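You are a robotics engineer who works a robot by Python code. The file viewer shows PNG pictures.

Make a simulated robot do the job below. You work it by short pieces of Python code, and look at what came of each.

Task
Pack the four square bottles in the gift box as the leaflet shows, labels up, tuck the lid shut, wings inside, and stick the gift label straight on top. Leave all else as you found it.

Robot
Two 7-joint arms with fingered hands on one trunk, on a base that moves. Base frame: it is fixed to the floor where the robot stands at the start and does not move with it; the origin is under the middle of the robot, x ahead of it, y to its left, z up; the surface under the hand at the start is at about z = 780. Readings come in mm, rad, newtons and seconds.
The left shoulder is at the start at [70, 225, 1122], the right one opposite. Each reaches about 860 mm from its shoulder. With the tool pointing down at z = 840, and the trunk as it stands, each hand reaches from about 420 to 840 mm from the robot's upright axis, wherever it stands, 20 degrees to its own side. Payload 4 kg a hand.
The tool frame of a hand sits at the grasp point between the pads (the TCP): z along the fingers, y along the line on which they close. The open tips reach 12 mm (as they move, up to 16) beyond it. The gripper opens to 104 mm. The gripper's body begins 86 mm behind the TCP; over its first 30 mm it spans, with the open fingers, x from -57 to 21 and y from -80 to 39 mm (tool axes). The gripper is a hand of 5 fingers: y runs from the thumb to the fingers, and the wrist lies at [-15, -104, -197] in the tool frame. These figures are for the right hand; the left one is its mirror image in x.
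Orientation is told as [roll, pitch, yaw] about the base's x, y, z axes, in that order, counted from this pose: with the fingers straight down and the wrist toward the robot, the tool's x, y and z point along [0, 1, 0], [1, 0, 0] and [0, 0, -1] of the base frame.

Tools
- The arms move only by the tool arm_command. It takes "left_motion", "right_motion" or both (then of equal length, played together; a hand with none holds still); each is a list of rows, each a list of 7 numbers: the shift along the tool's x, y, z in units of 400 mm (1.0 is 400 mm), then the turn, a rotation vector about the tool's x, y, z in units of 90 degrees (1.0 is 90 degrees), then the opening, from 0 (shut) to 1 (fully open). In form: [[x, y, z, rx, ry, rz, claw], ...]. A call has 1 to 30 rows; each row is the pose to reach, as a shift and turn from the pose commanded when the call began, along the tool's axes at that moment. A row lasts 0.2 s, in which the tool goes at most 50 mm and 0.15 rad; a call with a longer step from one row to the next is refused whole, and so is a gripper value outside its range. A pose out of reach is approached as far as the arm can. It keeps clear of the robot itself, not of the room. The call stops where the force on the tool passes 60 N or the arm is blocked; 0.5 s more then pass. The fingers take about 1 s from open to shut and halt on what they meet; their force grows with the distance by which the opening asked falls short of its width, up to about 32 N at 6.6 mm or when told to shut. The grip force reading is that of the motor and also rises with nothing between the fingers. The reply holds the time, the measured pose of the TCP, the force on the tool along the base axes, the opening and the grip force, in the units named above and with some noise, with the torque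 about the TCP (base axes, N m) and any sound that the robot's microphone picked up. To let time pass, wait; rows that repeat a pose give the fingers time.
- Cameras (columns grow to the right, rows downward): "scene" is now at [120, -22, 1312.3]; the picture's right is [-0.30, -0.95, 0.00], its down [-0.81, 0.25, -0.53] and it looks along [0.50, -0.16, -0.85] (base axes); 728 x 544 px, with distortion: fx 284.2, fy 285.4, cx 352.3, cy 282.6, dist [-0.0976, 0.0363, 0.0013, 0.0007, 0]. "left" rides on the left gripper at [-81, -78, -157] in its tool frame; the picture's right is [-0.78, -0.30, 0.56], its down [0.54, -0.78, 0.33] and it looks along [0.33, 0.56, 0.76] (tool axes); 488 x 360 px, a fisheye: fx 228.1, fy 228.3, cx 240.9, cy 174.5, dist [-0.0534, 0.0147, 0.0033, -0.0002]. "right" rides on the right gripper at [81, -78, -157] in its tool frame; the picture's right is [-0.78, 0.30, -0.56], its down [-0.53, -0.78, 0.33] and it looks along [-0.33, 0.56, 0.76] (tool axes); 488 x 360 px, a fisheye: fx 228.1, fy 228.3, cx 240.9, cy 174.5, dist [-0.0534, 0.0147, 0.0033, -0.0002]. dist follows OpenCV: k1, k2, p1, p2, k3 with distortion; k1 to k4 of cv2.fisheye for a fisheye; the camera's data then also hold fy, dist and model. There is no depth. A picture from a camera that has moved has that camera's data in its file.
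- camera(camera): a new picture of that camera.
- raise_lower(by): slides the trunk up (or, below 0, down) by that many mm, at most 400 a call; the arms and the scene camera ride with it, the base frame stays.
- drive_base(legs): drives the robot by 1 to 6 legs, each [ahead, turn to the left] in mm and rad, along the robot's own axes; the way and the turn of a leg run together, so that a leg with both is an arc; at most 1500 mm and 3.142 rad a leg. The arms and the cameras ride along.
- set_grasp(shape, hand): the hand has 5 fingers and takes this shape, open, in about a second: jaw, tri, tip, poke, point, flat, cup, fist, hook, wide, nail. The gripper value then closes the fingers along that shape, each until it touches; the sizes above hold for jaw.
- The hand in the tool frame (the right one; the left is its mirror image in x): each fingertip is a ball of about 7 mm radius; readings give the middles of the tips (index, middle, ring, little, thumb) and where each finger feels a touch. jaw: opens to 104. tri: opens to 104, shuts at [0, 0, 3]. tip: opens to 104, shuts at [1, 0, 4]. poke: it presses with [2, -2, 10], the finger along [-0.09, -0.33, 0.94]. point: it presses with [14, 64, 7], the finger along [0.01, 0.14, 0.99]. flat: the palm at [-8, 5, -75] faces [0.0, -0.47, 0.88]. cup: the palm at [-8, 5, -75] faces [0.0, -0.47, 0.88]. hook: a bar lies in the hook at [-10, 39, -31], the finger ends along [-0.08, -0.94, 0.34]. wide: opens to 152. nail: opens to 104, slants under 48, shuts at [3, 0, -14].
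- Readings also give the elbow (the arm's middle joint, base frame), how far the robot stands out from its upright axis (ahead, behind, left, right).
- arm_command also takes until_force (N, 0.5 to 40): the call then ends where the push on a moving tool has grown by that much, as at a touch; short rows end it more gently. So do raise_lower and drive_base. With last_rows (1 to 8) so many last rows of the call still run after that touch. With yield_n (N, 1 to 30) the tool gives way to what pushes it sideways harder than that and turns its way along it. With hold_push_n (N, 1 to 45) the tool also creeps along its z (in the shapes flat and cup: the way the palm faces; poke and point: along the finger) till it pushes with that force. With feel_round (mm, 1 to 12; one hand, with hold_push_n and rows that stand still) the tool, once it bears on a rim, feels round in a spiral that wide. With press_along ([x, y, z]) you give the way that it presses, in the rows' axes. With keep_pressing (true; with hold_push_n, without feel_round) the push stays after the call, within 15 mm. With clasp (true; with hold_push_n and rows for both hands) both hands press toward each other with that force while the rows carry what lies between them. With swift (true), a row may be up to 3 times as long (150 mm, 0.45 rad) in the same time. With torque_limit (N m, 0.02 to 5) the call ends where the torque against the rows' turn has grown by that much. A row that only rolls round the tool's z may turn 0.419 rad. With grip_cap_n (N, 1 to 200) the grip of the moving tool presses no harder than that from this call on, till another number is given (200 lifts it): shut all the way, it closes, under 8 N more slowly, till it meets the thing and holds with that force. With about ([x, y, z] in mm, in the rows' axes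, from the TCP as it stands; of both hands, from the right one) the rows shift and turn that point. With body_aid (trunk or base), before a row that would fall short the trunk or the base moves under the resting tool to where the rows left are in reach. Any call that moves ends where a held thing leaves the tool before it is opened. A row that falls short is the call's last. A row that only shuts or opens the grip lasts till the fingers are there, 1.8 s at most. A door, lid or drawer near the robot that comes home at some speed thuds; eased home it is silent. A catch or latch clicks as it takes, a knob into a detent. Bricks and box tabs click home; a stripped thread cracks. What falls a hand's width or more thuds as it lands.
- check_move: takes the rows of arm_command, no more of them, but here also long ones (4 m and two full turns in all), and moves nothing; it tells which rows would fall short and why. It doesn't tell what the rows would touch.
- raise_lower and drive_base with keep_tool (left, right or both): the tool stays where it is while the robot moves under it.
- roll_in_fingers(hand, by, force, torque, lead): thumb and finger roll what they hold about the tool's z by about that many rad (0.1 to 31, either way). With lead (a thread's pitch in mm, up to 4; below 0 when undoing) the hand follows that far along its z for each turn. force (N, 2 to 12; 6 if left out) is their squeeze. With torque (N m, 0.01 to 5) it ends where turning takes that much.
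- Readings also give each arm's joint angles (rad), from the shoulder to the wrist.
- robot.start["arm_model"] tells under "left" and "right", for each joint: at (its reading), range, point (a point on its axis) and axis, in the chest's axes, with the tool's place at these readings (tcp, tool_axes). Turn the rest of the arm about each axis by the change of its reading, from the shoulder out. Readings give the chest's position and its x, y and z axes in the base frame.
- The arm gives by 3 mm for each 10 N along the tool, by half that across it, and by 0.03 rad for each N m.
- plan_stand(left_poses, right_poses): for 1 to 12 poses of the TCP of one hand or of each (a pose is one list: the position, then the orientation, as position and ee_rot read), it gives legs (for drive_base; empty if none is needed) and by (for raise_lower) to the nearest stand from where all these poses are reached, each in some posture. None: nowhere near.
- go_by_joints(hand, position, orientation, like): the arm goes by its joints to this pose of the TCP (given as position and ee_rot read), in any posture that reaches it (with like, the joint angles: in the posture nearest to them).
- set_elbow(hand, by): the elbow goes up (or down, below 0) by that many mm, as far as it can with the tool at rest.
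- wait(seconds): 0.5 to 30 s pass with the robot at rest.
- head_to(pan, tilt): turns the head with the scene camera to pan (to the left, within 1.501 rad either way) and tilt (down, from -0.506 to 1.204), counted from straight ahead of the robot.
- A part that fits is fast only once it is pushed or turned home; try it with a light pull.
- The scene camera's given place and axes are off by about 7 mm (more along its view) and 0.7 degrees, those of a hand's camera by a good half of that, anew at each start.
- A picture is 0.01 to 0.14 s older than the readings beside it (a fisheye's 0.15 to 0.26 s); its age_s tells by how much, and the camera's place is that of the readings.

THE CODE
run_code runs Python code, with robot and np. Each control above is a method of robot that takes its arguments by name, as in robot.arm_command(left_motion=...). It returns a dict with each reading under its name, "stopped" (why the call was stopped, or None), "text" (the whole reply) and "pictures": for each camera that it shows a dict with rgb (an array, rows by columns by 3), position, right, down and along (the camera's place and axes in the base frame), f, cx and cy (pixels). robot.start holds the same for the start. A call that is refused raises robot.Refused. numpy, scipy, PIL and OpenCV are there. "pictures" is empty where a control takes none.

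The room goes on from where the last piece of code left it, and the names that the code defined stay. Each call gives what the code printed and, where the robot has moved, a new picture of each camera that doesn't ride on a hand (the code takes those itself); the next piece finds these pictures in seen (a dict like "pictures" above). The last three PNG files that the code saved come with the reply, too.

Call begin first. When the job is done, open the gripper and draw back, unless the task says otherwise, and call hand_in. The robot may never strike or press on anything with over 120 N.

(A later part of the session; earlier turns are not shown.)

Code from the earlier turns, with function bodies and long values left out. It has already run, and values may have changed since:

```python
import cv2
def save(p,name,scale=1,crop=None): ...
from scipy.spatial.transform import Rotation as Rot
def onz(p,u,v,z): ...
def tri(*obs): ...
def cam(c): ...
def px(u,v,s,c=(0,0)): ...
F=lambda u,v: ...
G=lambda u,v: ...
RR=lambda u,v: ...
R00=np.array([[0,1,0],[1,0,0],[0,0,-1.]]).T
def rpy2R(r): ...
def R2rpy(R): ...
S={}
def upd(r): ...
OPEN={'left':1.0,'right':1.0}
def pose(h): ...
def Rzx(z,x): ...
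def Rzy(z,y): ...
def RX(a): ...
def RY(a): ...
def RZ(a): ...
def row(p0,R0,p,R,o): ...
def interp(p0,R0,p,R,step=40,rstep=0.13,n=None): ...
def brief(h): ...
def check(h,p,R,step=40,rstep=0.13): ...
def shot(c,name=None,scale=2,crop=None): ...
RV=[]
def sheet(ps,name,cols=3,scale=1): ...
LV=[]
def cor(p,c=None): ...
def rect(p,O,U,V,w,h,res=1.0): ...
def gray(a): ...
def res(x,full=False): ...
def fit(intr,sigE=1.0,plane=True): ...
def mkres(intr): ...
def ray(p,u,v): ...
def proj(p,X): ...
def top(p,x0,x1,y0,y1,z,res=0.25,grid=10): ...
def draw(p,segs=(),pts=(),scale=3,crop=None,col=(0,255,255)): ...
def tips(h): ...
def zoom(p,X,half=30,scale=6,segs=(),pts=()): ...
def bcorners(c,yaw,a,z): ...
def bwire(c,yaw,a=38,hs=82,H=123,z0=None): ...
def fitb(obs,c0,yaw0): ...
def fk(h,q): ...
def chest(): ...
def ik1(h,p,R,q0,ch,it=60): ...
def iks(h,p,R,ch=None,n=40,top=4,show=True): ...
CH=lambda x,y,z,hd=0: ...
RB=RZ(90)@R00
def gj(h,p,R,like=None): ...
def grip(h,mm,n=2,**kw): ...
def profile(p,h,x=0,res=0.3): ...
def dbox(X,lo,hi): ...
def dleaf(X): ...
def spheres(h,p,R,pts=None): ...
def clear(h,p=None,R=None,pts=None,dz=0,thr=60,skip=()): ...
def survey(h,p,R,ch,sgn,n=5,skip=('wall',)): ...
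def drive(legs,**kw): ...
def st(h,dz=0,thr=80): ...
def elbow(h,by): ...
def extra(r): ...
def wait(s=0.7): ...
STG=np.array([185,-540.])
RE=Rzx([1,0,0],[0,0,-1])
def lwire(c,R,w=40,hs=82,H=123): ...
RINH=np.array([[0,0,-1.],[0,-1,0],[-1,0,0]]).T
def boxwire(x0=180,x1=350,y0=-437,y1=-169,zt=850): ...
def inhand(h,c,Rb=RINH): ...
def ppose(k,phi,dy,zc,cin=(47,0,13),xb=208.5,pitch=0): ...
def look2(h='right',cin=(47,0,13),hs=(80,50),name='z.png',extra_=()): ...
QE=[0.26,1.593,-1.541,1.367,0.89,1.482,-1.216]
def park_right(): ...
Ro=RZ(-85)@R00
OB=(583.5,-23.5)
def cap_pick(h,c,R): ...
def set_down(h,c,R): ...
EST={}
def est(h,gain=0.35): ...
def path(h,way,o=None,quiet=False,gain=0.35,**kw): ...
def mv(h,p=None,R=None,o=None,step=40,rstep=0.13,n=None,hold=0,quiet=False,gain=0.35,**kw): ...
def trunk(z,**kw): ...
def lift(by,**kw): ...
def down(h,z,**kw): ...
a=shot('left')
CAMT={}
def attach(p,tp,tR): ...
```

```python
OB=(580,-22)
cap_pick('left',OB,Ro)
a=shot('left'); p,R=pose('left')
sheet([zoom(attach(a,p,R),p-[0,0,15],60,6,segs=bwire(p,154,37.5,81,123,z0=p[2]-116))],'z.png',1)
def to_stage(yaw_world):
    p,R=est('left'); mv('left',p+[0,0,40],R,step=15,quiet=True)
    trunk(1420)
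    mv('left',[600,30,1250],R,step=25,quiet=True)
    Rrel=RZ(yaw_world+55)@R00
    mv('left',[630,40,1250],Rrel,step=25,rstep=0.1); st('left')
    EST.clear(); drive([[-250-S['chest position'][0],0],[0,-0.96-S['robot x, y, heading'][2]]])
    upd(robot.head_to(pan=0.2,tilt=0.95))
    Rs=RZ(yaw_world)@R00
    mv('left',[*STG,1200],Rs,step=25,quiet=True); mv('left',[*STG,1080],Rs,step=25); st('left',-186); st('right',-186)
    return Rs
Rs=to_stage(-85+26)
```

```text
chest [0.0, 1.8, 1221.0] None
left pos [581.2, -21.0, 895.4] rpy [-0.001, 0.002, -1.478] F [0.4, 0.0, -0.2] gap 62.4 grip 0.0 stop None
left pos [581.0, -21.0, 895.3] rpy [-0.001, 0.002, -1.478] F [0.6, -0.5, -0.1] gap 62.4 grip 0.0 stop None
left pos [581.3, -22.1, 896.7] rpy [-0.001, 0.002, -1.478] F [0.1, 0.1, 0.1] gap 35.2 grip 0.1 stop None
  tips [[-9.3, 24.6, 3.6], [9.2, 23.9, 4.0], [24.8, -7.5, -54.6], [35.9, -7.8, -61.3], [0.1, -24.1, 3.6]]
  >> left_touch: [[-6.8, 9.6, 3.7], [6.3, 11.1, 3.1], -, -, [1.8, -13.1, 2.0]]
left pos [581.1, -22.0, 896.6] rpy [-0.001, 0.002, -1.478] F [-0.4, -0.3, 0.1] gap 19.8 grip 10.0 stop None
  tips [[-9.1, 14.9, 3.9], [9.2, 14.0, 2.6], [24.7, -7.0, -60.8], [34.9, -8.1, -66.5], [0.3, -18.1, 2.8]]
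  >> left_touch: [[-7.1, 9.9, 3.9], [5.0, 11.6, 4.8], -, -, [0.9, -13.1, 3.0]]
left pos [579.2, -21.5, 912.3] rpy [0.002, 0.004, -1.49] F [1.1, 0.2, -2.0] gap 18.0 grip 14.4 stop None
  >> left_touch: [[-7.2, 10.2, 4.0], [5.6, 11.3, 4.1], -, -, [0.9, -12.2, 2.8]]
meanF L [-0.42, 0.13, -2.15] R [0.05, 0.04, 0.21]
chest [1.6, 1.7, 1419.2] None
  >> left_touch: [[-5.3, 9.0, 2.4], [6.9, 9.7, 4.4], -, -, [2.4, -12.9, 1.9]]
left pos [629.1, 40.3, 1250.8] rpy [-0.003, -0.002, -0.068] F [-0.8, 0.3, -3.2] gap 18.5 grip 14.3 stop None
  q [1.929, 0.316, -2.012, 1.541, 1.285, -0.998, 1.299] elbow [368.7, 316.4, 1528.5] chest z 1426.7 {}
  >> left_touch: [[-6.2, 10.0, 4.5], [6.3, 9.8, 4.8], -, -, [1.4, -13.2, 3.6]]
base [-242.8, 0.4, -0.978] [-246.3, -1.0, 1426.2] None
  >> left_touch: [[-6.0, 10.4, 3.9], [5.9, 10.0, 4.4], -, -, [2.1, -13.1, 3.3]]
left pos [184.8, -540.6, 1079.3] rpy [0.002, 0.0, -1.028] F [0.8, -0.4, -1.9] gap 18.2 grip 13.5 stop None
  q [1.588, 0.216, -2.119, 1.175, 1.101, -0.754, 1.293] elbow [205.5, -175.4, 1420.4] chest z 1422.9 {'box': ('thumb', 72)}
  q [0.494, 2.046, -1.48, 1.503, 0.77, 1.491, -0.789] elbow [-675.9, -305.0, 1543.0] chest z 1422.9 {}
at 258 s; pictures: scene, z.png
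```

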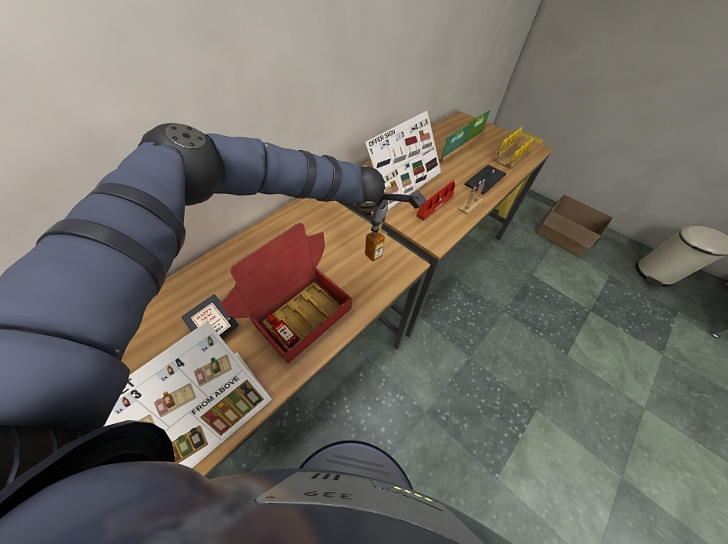

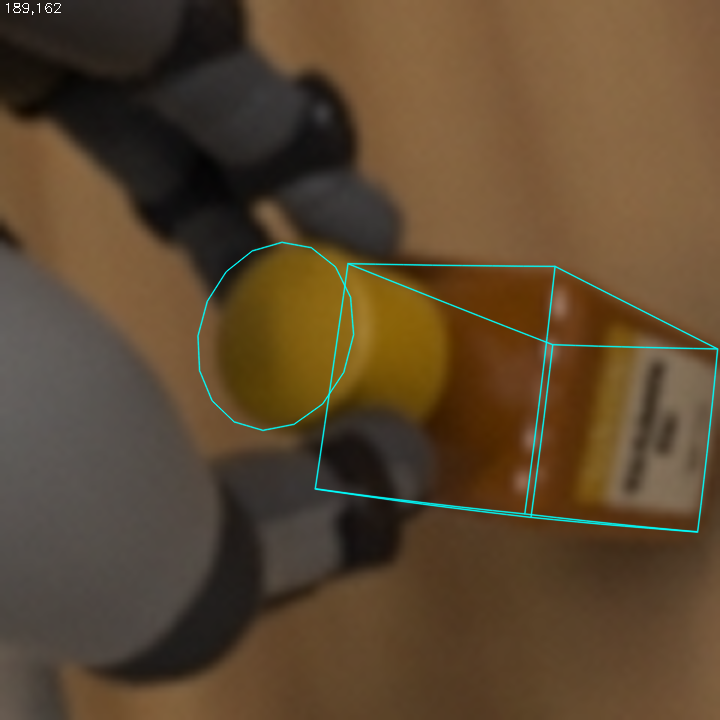

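```python
def stage_down(Rs):
    down('left',912); set_down('left',STG,Rs)
    mv('left',[*STG,945],Rs,step=15,quiet=True); a=shot('left')
    trunk(1420); mv('left',[165,-500,1250],Rs,quiet=True)
    EST.clear(); drive([[0,-S['robot x, y, heading'][2]]])
    mv('left',[130,300,1340],R00); st('left',-290)
    return a
def edge_approach():
    gj('right',[110,-540,1110],RE,like=QE); EST.pop('right',None)
    grip('right',66)
    down('right',835); st('right'); st('left')
    mv('right',[140,-540,828],RE,step=15); mv('right',[140,-540,828],RE)
    upd(robot.head_to(pan=-0.8,tilt=0.75))
    return shot('scene'),shot('right')
a=stage_down(Rs); b,c=edge_approach()
BP=np.array([186,-540.])
def stage_sheet(a,b,c,BP,yaw=0):
    W=bwire(BP,yaw,37.5,81,123)
    sheet([zoom(a,[*STG,860],60,5,segs=W),zoom(b,[*STG,840],30,10,segs=W),zoom(c,[*STG,830],60,5,segs=W)],'z.png',3)
stage_sheet(a,b,c,BP)
```

```text
chest [-247.0, -0.5, 1261.1] None
left pos [186.7, -540.5, 912.0] rpy [0.002, 0.0, -1.028] F [0.5, 0.0, -1.7] gap 18.1 grip 14.1 stop None
  >> left_touch: [[-6.7, 10.4, 4.3], [5.7, 10.3, 3.7], -, -, [1.0, -12.9, 2.6]]
  >> stopped in row 6 (left hand): the force on the tool changed by as much as was asked; the commanded pose now lies on the row's line, as far along as the tool got
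left pos [185.3, -541.3, 897.4] rpy [0.002, 0.0, -1.028] F [-1.1, -0.2, -1.3] gap 18.0 grip 13.9 stop stopped in row 6 (left hand): the force on the tool changed by as much as was asked; the commanded pose now lies on the row's line, as far along as the tool got
  >> left_touch: [[-6.1, 9.8, 4.1], [5.8, 10.7, 4.7], -, -, [1.3, -12.8, 1.9]]
meanF L [-0.35, -0.14, -1.14] R [0.06, 0.23, 0.24]
  >> left_touch: [[-6.4, 9.4, 4.3], [6.2, 9.6, 3.8], -, -, [1.1, -12.8, 2.0]]
left pos [184.3, -539.7, 897.6] rpy [0.002, 0.0, -1.028] F [0.0, 0.1, -0.7] gap 17.9 grip 13.8 stop None
  >> left_touch: [[-6.6, 10.1, 4.0], [5.5, 10.1, 5.2], -, -, [0.8, -11.8, 2.4]]
meanF L [0.51, 0.52, -0.05] R [-0.08, 0.11, -0.23]
left pos [184.2, -541.6, 896.2] rpy [0.002, 0.0, -1.028] F [0.0, -0.5, -0.1] gap 30.9 grip 0.0 stop None
  tips [[-8.5, 21.9, 4.3], [9.8, 21.7, 3.5], [24.6, -7.2, -56.9], [37.3, -8.6, -63.4], [0.8, -23.6, 3.1]]
left pos [184.4, -541.6, 896.2] rpy [0.002, 0.0, -1.028] F [-0.6, -0.4, -0.4] gap 61.4 grip 0.1 stop None
  tips [[-8.6, 38.2, 3.6], [8.9, 38.3, 4.3], [24.5, -7.6, -54.3], [37.0, -9.0, -61.7], [-0.1, -38.6, 2.8]]
chest [-245.9, -2.7, 1417.9] None
base [-244.1, -0.5, 0.01] [-246.4, -2.5, 1420.3] None
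left pos [131.8, 300.6, 1339.6] rpy [-0.001, 0.001, -0.007] F [-0.7, -0.2, 0.3] gap 61.4 grip 0.0 stop None
  q [2.368, 1.515, -1.861, 2.456, 1.477, -1.47, 0.929] elbow [-150.7, 554.8, 1442.7] chest z 1421.3 {}
right pos [109.9, -540.5, 1109.1] rpy [-1.575, 0.001, 1.569] F [-0.9, -0.3, 0.2] gap 42.7 grip 0.1 stop None
  q [0.319, 1.602, -1.623, 1.375, 0.894, 1.499, -1.232] elbow [-166.7, -558.0, 1411.2]
right pos [109.8, -540.6, 1109.5] rpy [-1.573, 0.0, 1.567] F [-0.1, -1.0, 0.2] gap 64.2 grip 0.1 stop None
  tips [[9.2, 39.6, 4.0], [-8.3, 39.2, 4.1], [-24.6, -6.8, -55.3], [-36.5, -7.6, -62.3], [0.2, -40.7, 3.0]]
chest [-246.4, -0.6, 1146.6] None
right pos [110.4, -540.2, 836.8] rpy [-1.573, 0.0, 1.567] F [0.2, -0.5, -0.3] gap 64.2 grip 0.0 stop None
  q [0.199, 1.604, -1.503, 1.375, 0.897, 1.501, -1.23] elbow [-168.3, -556.8, 1139.9] chest z 1146.6 {'table': ('thumb', 43)}
  q [2.424, 1.511, -1.911, 2.456, 1.478, -1.471, 0.939] elbow [-154.5, 553.2, 1171.1] chest z 1146.6 {}
right pos [140.2, -540.0, 826.8] rpy [-1.573, 0.0, 1.569] F [-0.4, -0.7, 0.3] gap 64.2 grip 0.0 stop None
right pos [139.8, -539.9, 827.0] rpy [-1.573, 0.0, 1.567] F [0.2, 0.3, -0.2] gap 64.2 grip 0.0 stop None
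at 289 s; pictures: scene, z.png
```

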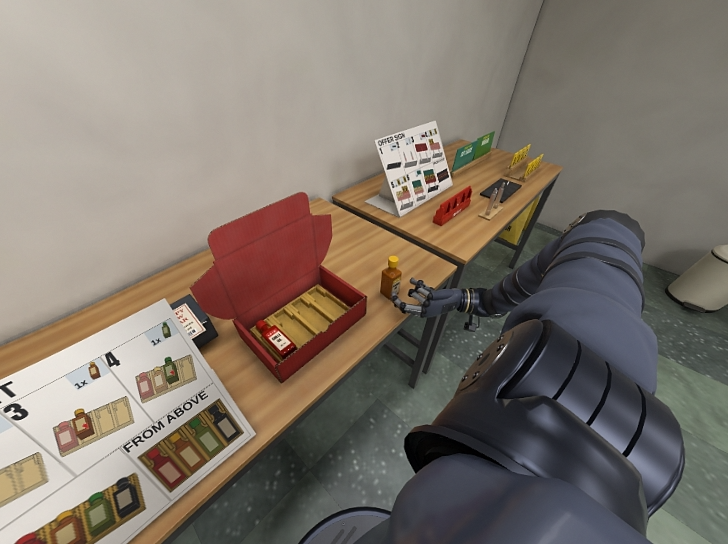

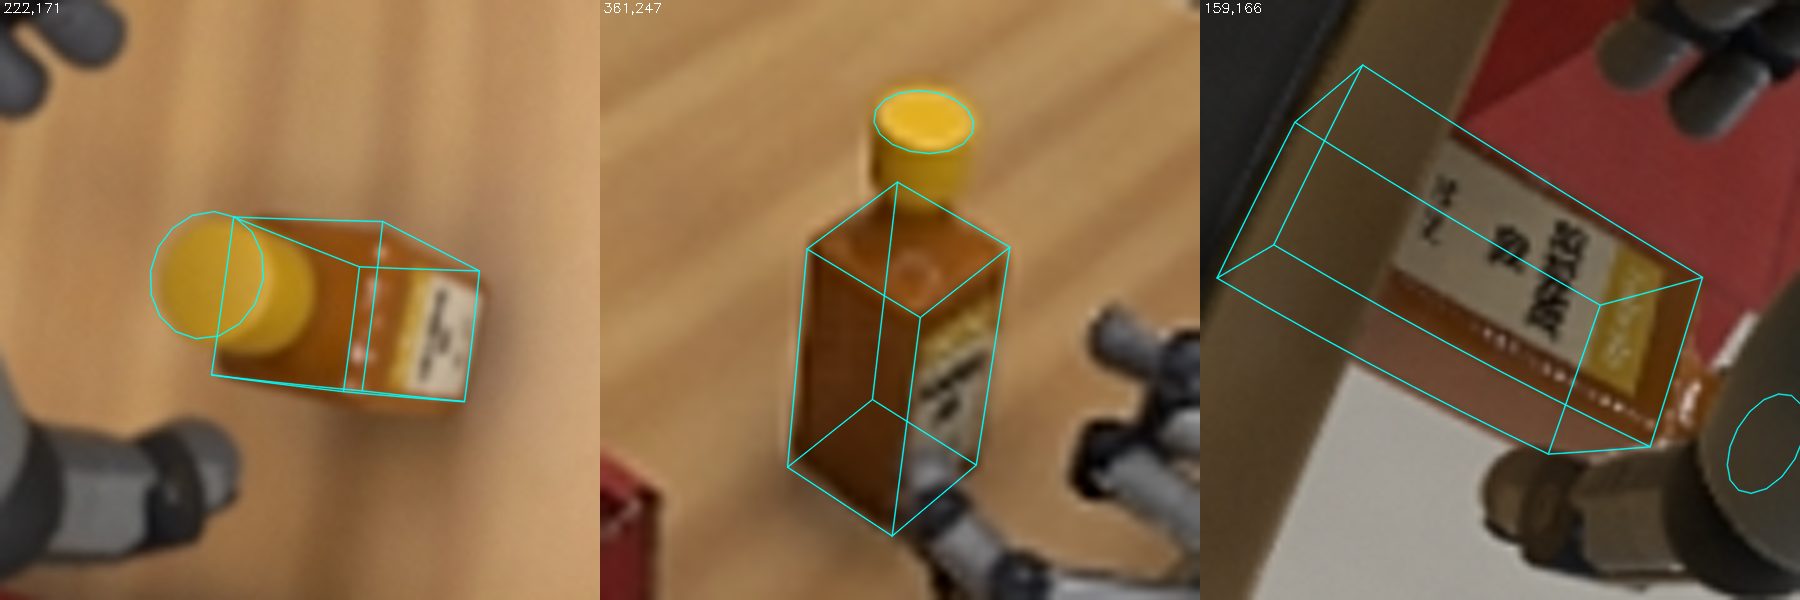

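```python
def edge_take(x,y=-540,z=828):
    mv('right',[x,y,z],RE,step=8); 
    grip('right',46); grip('right',0,n=4,grip_cap_n=16)
    p,_=est('right')
    mv('right',[x,y,850],RE,step=6); wait(0.5)
    mv('right',[x,y,940],RE,step=20,quiet=True)
    lift(50)
    mv('right',[220,-470,960],RB,step=20,rstep=0.09); st('right')
    upd(robot.head_to(pan=-0.45,tilt=0.75))
edge_take(172)
CIN=(47,0,14)
p,R=ppose(1,10,-2,880,CIN); print(check('right',p,R).split('\n')[0])
mv('right',p,R,step=15,rstep=0.08); st('right'); mv('right',p,R)
down('right',850)
def look2(h='right',cin=None,hs=(80,50),name='z.png'):
    p,R=est(h); a=attach(shot(h),p,R); b=shot('scene'); W=lwire(p+R@np.array(cin,float),R@RINH,w=37.5) if cin is not None else []
    sheet([zoom(a,p+[-10,0,-15],hs[0],5,segs=W+boxwire()),cv2.resize(zoom(b,p+[0,0,0],hs[1],8,segs=W+boxwire()),(hs[0]*10,hs[0]*10))],name,2)
    return a,b
a,b=look2(cin=CIN)
```

```text
right pos [170.8, -539.2, 828.1] rpy [-1.568, 0.004, 1.578] F [-0.3, 0.2, -0.5] gap 64.2 grip 0.0 stop None
right pos [170.6, -539.4, 827.9] rpy [-1.568, 0.004, 1.577] F [-0.7, 0.1, -0.1] gap 45.6 grip 0.0 stop None
  tips [[8.9, 30.0, 4.6], [-8.6, 29.8, 3.7], [-25.4, -6.6, -55.1], [-36.5, -7.6, -62.3], [0.2, -29.9, 3.5]]
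  >> right_touch: [[8.2, 19.2, 3.3], [-8.7, 20.5, 4.0], -, -, [0.0, -20.5, 3.5]]
right pos [170.7, -539.3, 828.0] rpy [-1.568, 0.004, 1.577] F [-0.3, 1.0, 0.8] gap 34.2 grip 15.7 stop None
  tips [[8.8, 24.7, 4.2], [-7.7, 24.6, 4.0], [-25.2, -7.9, -62.5], [-35.5, -7.9, -68.5], [-0.1, -24.9, 3.0]]
  >> right_touch: [[9.3, 20.1, 2.7], [-9.4, 19.7, 2.7], -, -, [0.8, -20.0, 2.2]]
right pos [170.8, -539.8, 849.3] rpy [-1.568, 0.004, 1.576] F [-0.2, 0.2, -1.5] gap 34.4 grip 15.7 stop None
  >> right_touch: [[9.4, 19.6, 3.2], [-8.4, 20.2, 3.4], -, -, [1.1, -20.0, 2.7]]
meanF L [-0.22, -0.16, -0.06] R [-0.02, -0.43, -2.02]
chest [-244.6, -3.1, 1196.7] None
  >> right_touch: [[8.4, 20.0, 4.6], [-8.0, 19.6, 4.0], -, -, [0.0, -20.0, 2.6]]
right pos [221.8, -470.0, 960.3] rpy [0.003, 0.001, 1.569] F [0.0, 0.9, -1.7] gap 32.8 grip 15.6 stop None
  q [-0.819, 2.367, -0.202, 1.269, 0.178, 1.265, 0.826] elbow [13.4, -455.7, 1339.6] chest z 1195.7 {'lid': ('fing3', 69)}
every row is in reach
  >> right_touch: [[8.1, 19.9, 3.8], [-8.6, 19.3, 3.7], -, -, [0.8, -19.2, 2.1]]
right pos [257.2, -280.3, 893.0] rpy [0.003, -0.179, 1.577] F [1.0, -0.4, -2.4] gap 33.3 grip 15.5 stop None
  q [-1.091, 2.417, 0.227, 1.47, 0.251, 0.941, 0.93] elbow [59.6, -437.0, 1292.4] chest z 1196.4 {'lid': ('wrist', 20), 'box': ('thumb', 23)}
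  >> right_touch: [[7.8, 19.8, 3.0], [-7.6, 20.3, 4.1], -, -, [-0.2, -20.9, 3.0]]
right pos [255.5, -280.7, 893.8] rpy [0.001, -0.181, 1.577] F [0.8, -0.2, -2.2] gap 33.3 grip 16.1 stop None
chest [-245.6, -2.5, 1153.1] None
right pos [255.9, -278.9, 850.7] rpy [0.001, -0.181, 1.577] F [-0.3, 0.6, -2.4] gap 33.3 grip 16.0 stop None
at 307 s; pictures: scene, z.png
```

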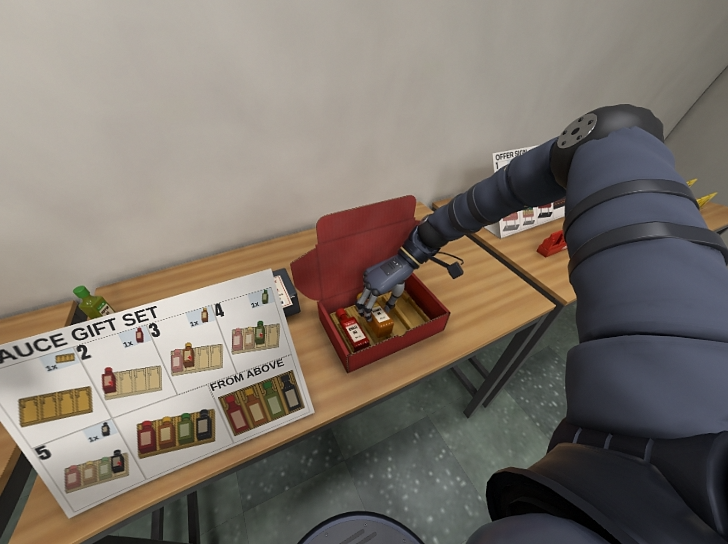

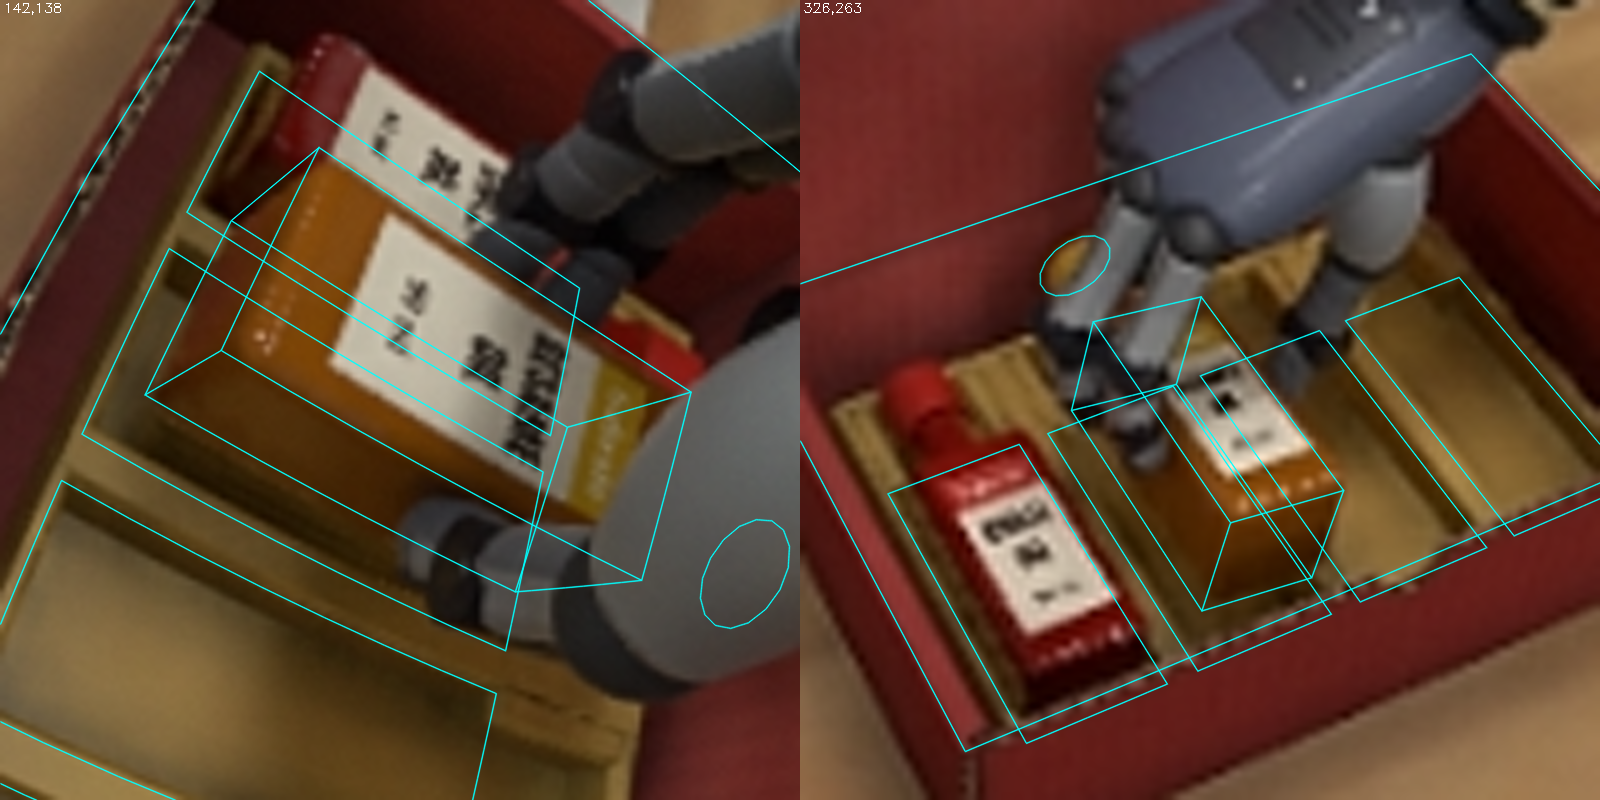

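```python
p,R=est('right'); mv('right',[254,-279.8,p[2]],R,step=3)
lift(-12,until_force=2.5)
lift(-22,until_force=2.0); brief('right'); wait(0.6)
a,b=look2(cin=(45,0,14),name='z0.png')
if S['right_position'][2]<829:
    grip('right',43,n=3)
    lift(70); brief('right')
    a,b=look2()
```

```text
>> right_touch: [[7.3, 20.2, 2.9], [-7.9, 20.2, 4.1], -, -, [-0.4, -20.8, 2.9]]
right pos [254.7, -281.0, 850.0] rpy [0.001, -0.181, 1.577] F [-0.5, -0.4, -2.6] gap 33.3 grip 15.3 stop None
chest [-246.2, -1.7, 1140.3] None
  >> right_touch: [[8.1, 19.9, 4.4], [-8.8, 19.6, 4.5], -, -, [-0.2, -20.5, 3.0]]
  >> stopped: the force on the tool changed by as much as was asked; the commanded pose is now the measured one
chest [-246.1, -1.5, 1132.2] the force on the tool changed by as much as was asked; the commanded pose is now the measured one
right pos [255.0, -279.9, 832.1] rpy [0.001, -0.181, 1.579] F [0.5, 1.1, -1.6] gap 33.2 grip 16.1 stop the force on the tool changed by as much as was asked; the commanded pose is now the measured one
  >> right_touch: [[7.8, 19.3, 4.7], [-9.0, 19.9, 4.3], -, -, [0.0, -20.1, 3.2]]
meanF L [0.11, -0.1, 0.42] R [0.28, 0.76, -1.81]
at 311 s; pictures: scene, z0.png
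```

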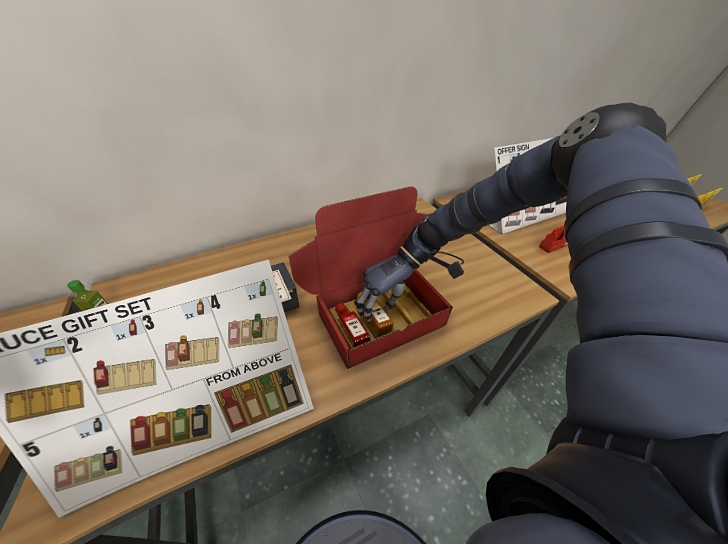

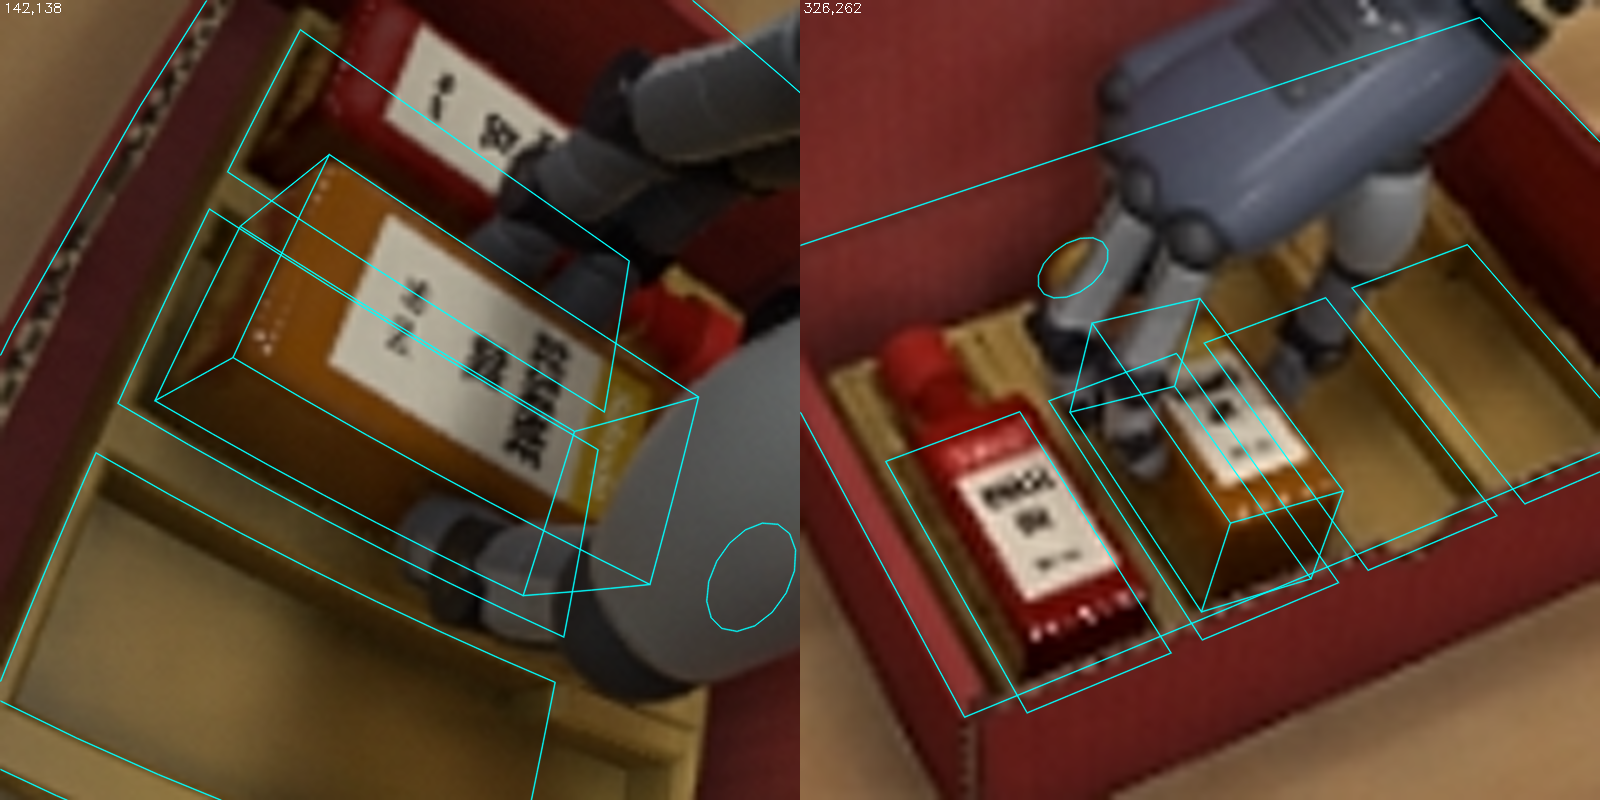

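```python
def meanF(h,s=0.8):
    r=upd(robot.wait(seconds=s)); return np.array(r.get(h+'_mean force',r[h+'_wrist_force']))
for i in range(5):
    lift(-2); f=meanF('right'); print(S['right_position'],f)
    if f[2]>-0.5 or np.abs(f[:2]).max()>2.5: break
a,b=look2(cin=(45,0,14),name='z0.png')
```

```text
chest [-246.0, -1.5, 1132.2] None
[253.7, -280.0, 830.8] [ 0.2   0.89 -1.75]
chest [-245.9, -1.5, 1132.2] None
[255.3, -279.0, 829.4] [-0.16  1.21 -1.63]
chest [-245.1, -2.1, 1130.2] None
[255.1, -279.0, 826.2] [ 0.12  1.3  -1.27]
chest [-245.3, -1.1, 1126.4] None
[255.3, -280.0, 823.6] [ 0.04  1.21 -2.11]
chest [-245.6, -1.1, 1126.6] None
[254.2, -279.3, 822.8] [ 0.36  1.61 -1.01]
at 319 s; pictures: scene, z0.png
```

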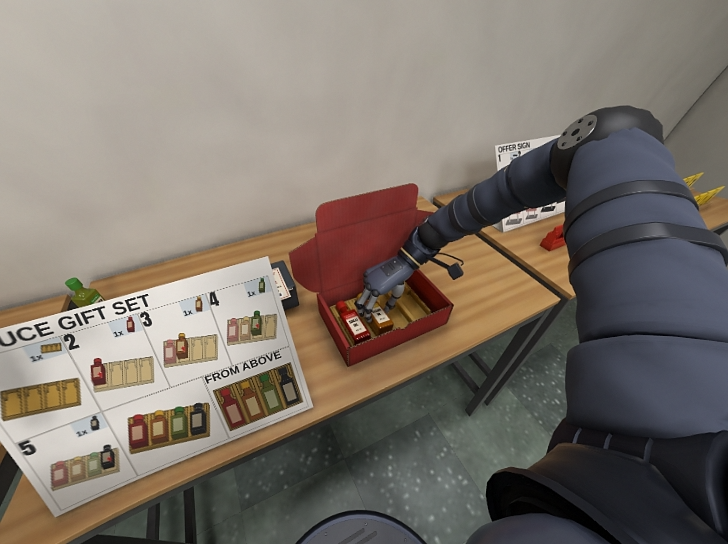

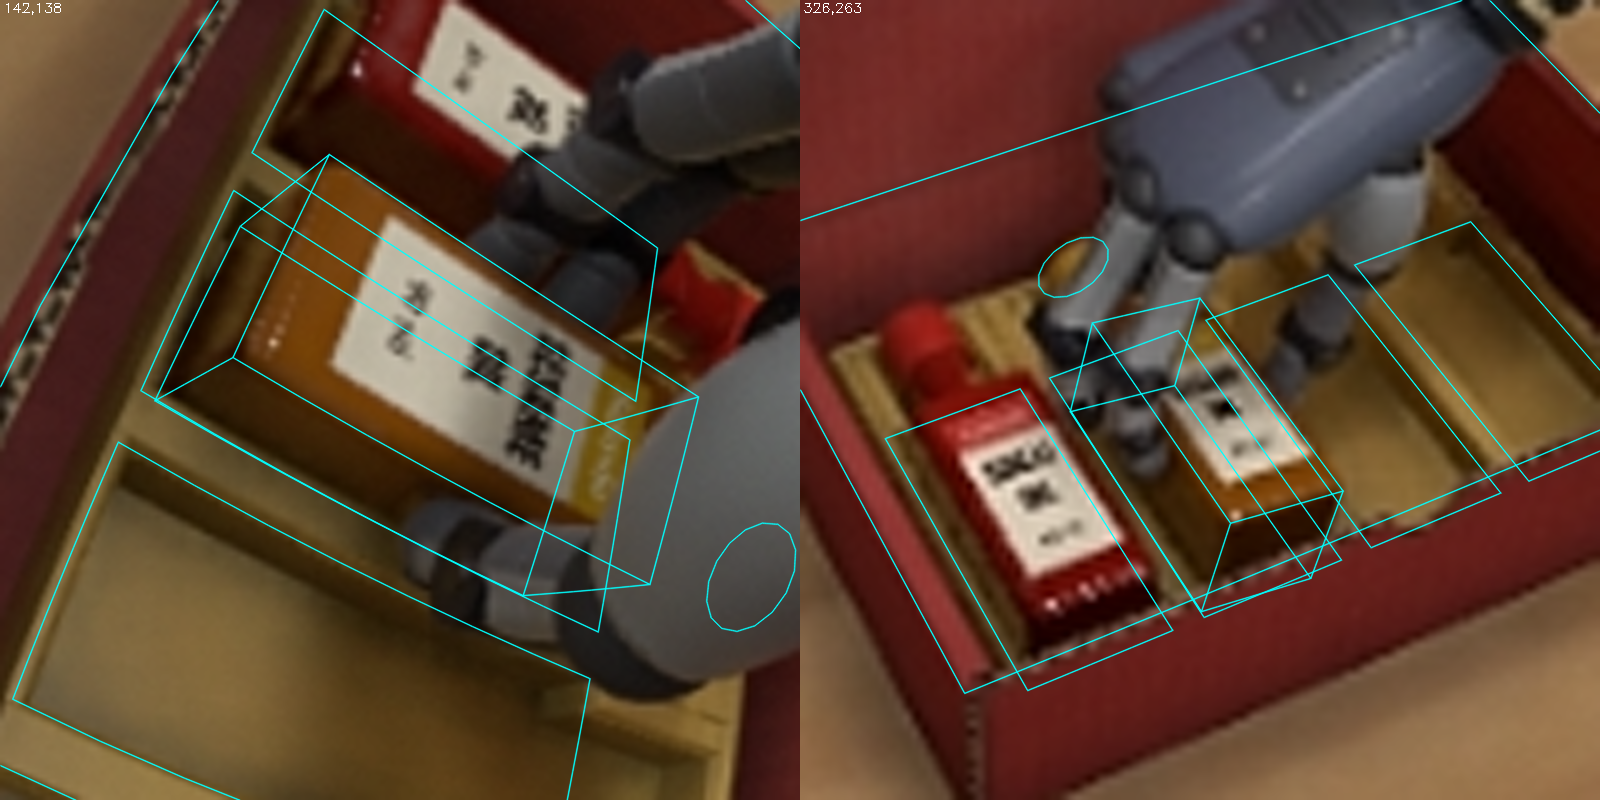

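```python
grip('right',43,n=3)
lift(70); brief('right')
a,b=look2()
trunk(1420)
mv('right',[230,-330,1200],RB); park_right(); EST.clear()
drive([[-60-S['chest position'][0],0]])
upd(robot.head_to(pan=0.3,tilt=0.9))
GB=(590,357); Rg=RZ(-10)@R00
mv('left',[500,330,1250],Rg); mv('left',[*GB,1060],Rg); st('left'); st('left',-164); st('right',-164)
```

```text
right pos [254.3, -279.3, 822.6] rpy [0.001, -0.181, 1.577] F [-0.8, 0.1, 0.4] gap 43.0 grip 0.1 stop None
  tips [[8.1, 30.1, 4.0], [-9.1, 30.7, 4.4], [-25.1, -5.0, -64.7], [-36.1, -4.9, -71.7], [-0.2, -29.4, 3.2]]
chest [-245.7, -1.1, 1194.5] None
right pos [254.1, -280.3, 890.9] rpy [0.001, -0.181, 1.577] F [0.4, 0.5, 0.4] gap 43.0 grip 0.1 stop None
chest [-246.4, -0.6, 1418.0] None
right pos [229.4, -329.1, 1199.0] rpy [-0.002, -0.003, 1.572] F [0.5, -0.1, -0.1] gap 43.0 grip 0.1 stop None
right pos [111.4, -597.7, 1320.2] rpy [-1.573, 0.003, 1.583] F [0.4, -0.6, 0.0] gap 43.0 grip 0.1 stop None
  q [0.499, 2.058, -1.471, 1.506, 0.766, 1.492, -0.775] elbow [-233.5, -528.1, 1541.7]
base [-60.5, 1.2, 0.011] [-67.2, -0.1, 1420.9] None
left pos [497.6, 329.0, 1250.5] rpy [0.004, 0.004, -0.18] F [-0.5, 0.6, 0.9] gap 61.4 grip 0.1 stop None
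left pos [590.4, 356.2, 1060.9] rpy [0.005, 0.0, -0.179] F [-0.2, 0.0, -0.3] gap 61.4 grip 0.1 stop None
  q [1.525, 0.874, -2.058, 1.278, 1.422, -0.442, 0.408] elbow [231.4, 468.3, 1402.6] chest z 1424.2 {}
  q [1.525, 0.874, -2.058, 1.278, 1.422, -0.442, 0.408] elbow [231.4, 468.3, 1402.6] chest z 1424.2 {}
  q [0.499, 2.049, -1.478, 1.501, 0.766, 1.494, -0.782] elbow [-52.8, -527.2, 1542.9] chest z 1424.2 {}
at 336 s; pictures: scene, z.png
```

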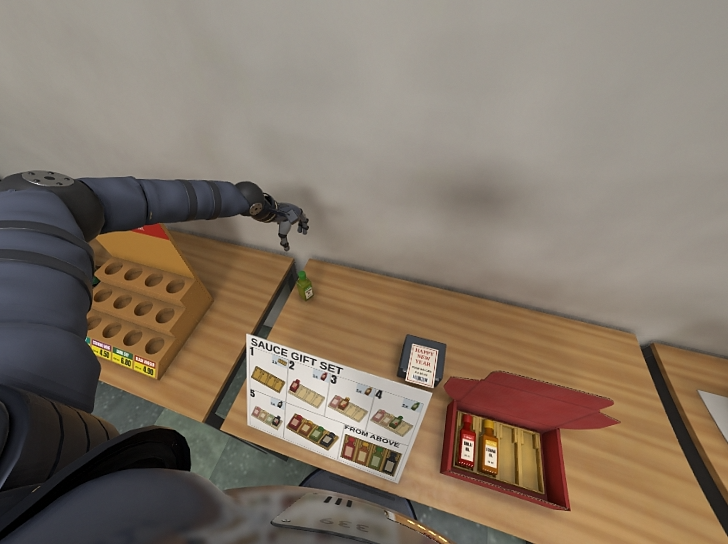

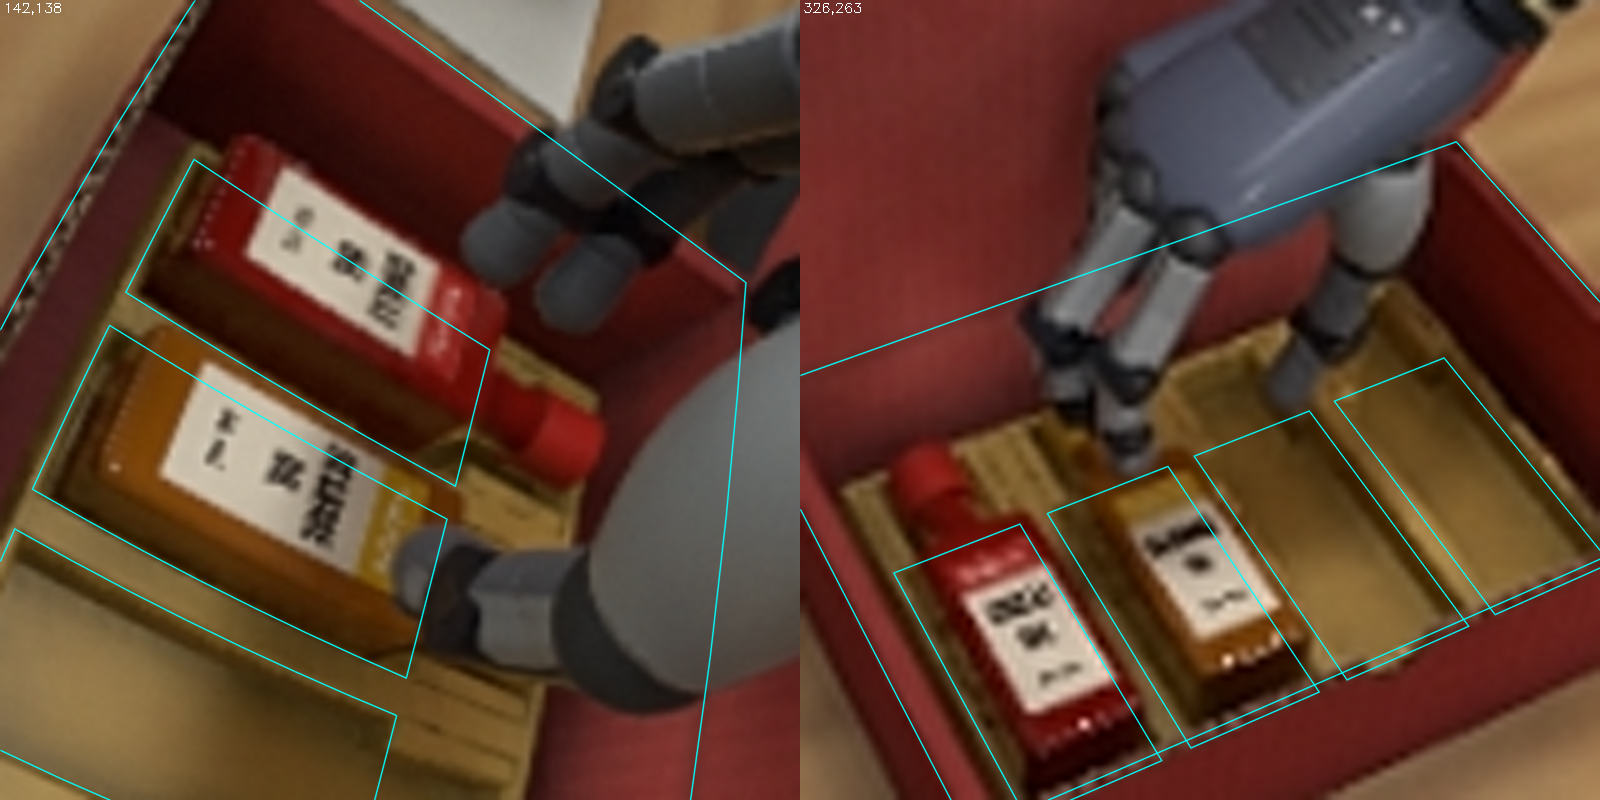

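```python
down('left',945); st('left')
a=shot('left'); b=shot('scene')
W=bwire(GB,60.5,37.5,81,123)
sheet([zoom(a,[*GB,880],60,6,segs=W),zoom(b,[*GB,850],30,12,segs=W)],'z.png',2)
```

```text
chest [-62.2, 0.7, 1312.3] None
left pos [591.2, 356.4, 944.9] rpy [0.005, -0.002, -0.179] F [0.1, -0.4, -1.2] gap 61.4 grip 0.2 stop None
  q [1.51, 0.871, -2.042, 1.269, 1.419, -0.443, 0.401] elbow [227.8, 468.8, 1287.9] chest z 1312.3 {}
at 338 s; pictures: scene, z.png
```

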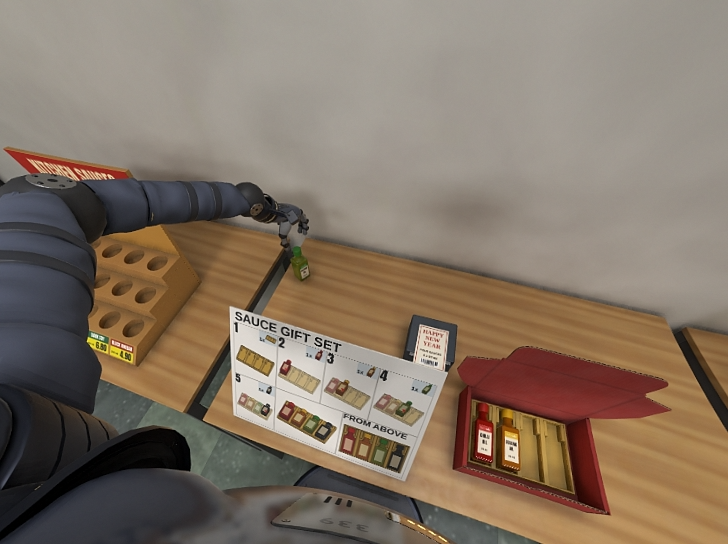

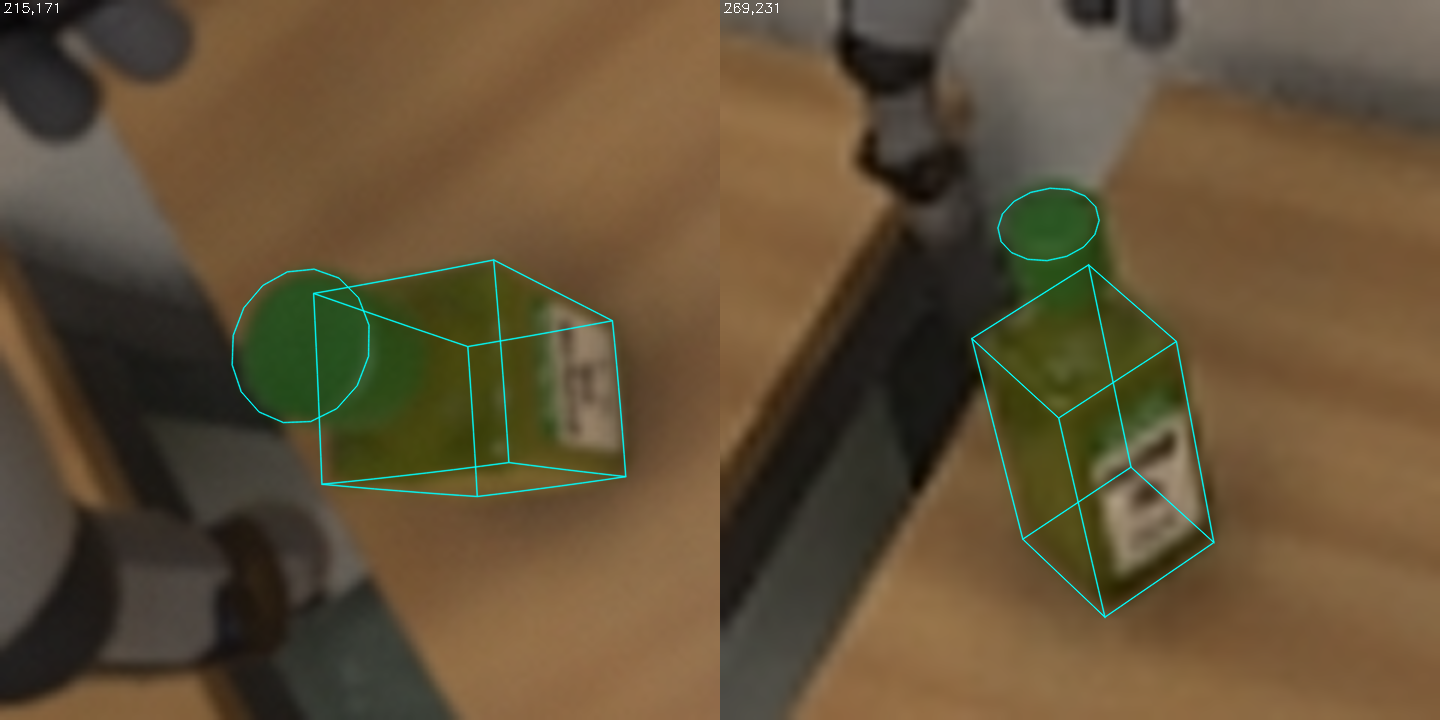

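```python
GB=(590,356)
cap_pick('left',GB,Rg)
assert 'left_touch' in S['text'] and S['left_finger_gap']>12
Rs=to_stage(-70.5)
```

```text
chest [-62.2, -0.7, 1260.8] None
left pos [590.3, 354.6, 895.1] rpy [-0.004, -0.002, -0.177] F [0.1, 0.4, -0.3] gap 61.4 grip 0.0 stop None
left pos [590.3, 354.6, 895.4] rpy [-0.004, -0.002, -0.177] F [0.4, 0.8, -0.3] gap 61.4 grip 0.1 stop None
left pos [590.7, 353.8, 896.5] rpy [-0.004, -0.002, -0.177] F [0.0, -0.1, -0.3] gap 35.7 grip 0.0 stop None
  tips [[-8.6, 24.3, 4.2], [9.2, 23.8, 2.8], [24.5, -7.6, -54.3], [36.3, -8.6, -61.6], [-0.1, -25.5, 3.6]]
  >> left_touch: [[-5.9, 8.7, 4.2], [5.9, 11.5, 3.3], -, -, [0.9, -12.3, 2.8]]
left pos [590.6, 353.7, 896.3] rpy [-0.004, -0.002, -0.177] F [-0.5, 0.2, -0.6] gap 19.0 grip 10.2 stop None
  tips [[-9.4, 13.2, 3.9], [9.3, 16.5, 2.9], [24.9, -6.7, -59.0], [36.3, -7.7, -64.7], [0.3, -18.4, 3.0]]
  >> left_touch: [[-5.5, 7.6, 4.2], [6.2, 11.8, 2.8], -, -, [0.7, -11.8, 4.1]]
left pos [589.7, 356.2, 912.5] rpy [-0.004, -0.002, -0.17] F [-0.4, -0.6, -2.3] gap 16.5 grip 14.4 stop None
  >> left_touch: [[-5.6, 7.5, 3.9], [5.0, 12.5, 3.4], -, -, [0.6, -12.6, 3.9]]
meanF L [-0.17, -0.06, -2.35] R [0.08, -0.05, -0.54]
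chest [-61.2, -0.1, 1418.0] None
  >> left_touch: [[-6.7, 8.0, 3.7], [6.1, 12.3, 4.3], -, -, [1.1, -12.1, 2.8]]
left pos [629.4, 40.2, 1251.1] rpy [-0.002, 0.003, -0.271] F [-0.5, 0.8, -1.8] gap 15.2 grip 14.2 stop None
  q [1.792, 0.3, -1.862, 1.229, 1.41, -0.929, 0.778] elbow [322.5, 305.2, 1484.8] chest z 1419.8 {'wall': ('fing2', 79)}
  >> left_touch: [[-6.3, 7.8, 3.9], [7.5, 12.6, 4.2], -, -, [2.0, -11.5, 2.8]]
base [-251.5, -3.5, -0.98] [-252.3, -1.6, 1420.2] None
  >> left_touch: [[-6.2, 8.6, 4.2], [7.1, 12.1, 3.4], -, -, [1.6, -11.6, 2.9]]
left pos [183.7, -539.6, 1079.6] rpy [-0.001, -0.003, -1.233] F [0.5, 0.1, -2.2] gap 15.8 grip 14.1 stop None
  q [1.517, 0.293, -1.97, 1.162, 1.131, -0.689, 0.951] elbow [217.9, -152.6, 1395.9] chest z 1420.2 {'box': ('thumb', 68)}
  q [0.496, 2.049, -1.48, 1.503, 0.768, 1.496, -0.785] elbow [-685.8, -303.9, 1539.4] chest z 1420.2 {}
at 365 s; pictures: scene
```

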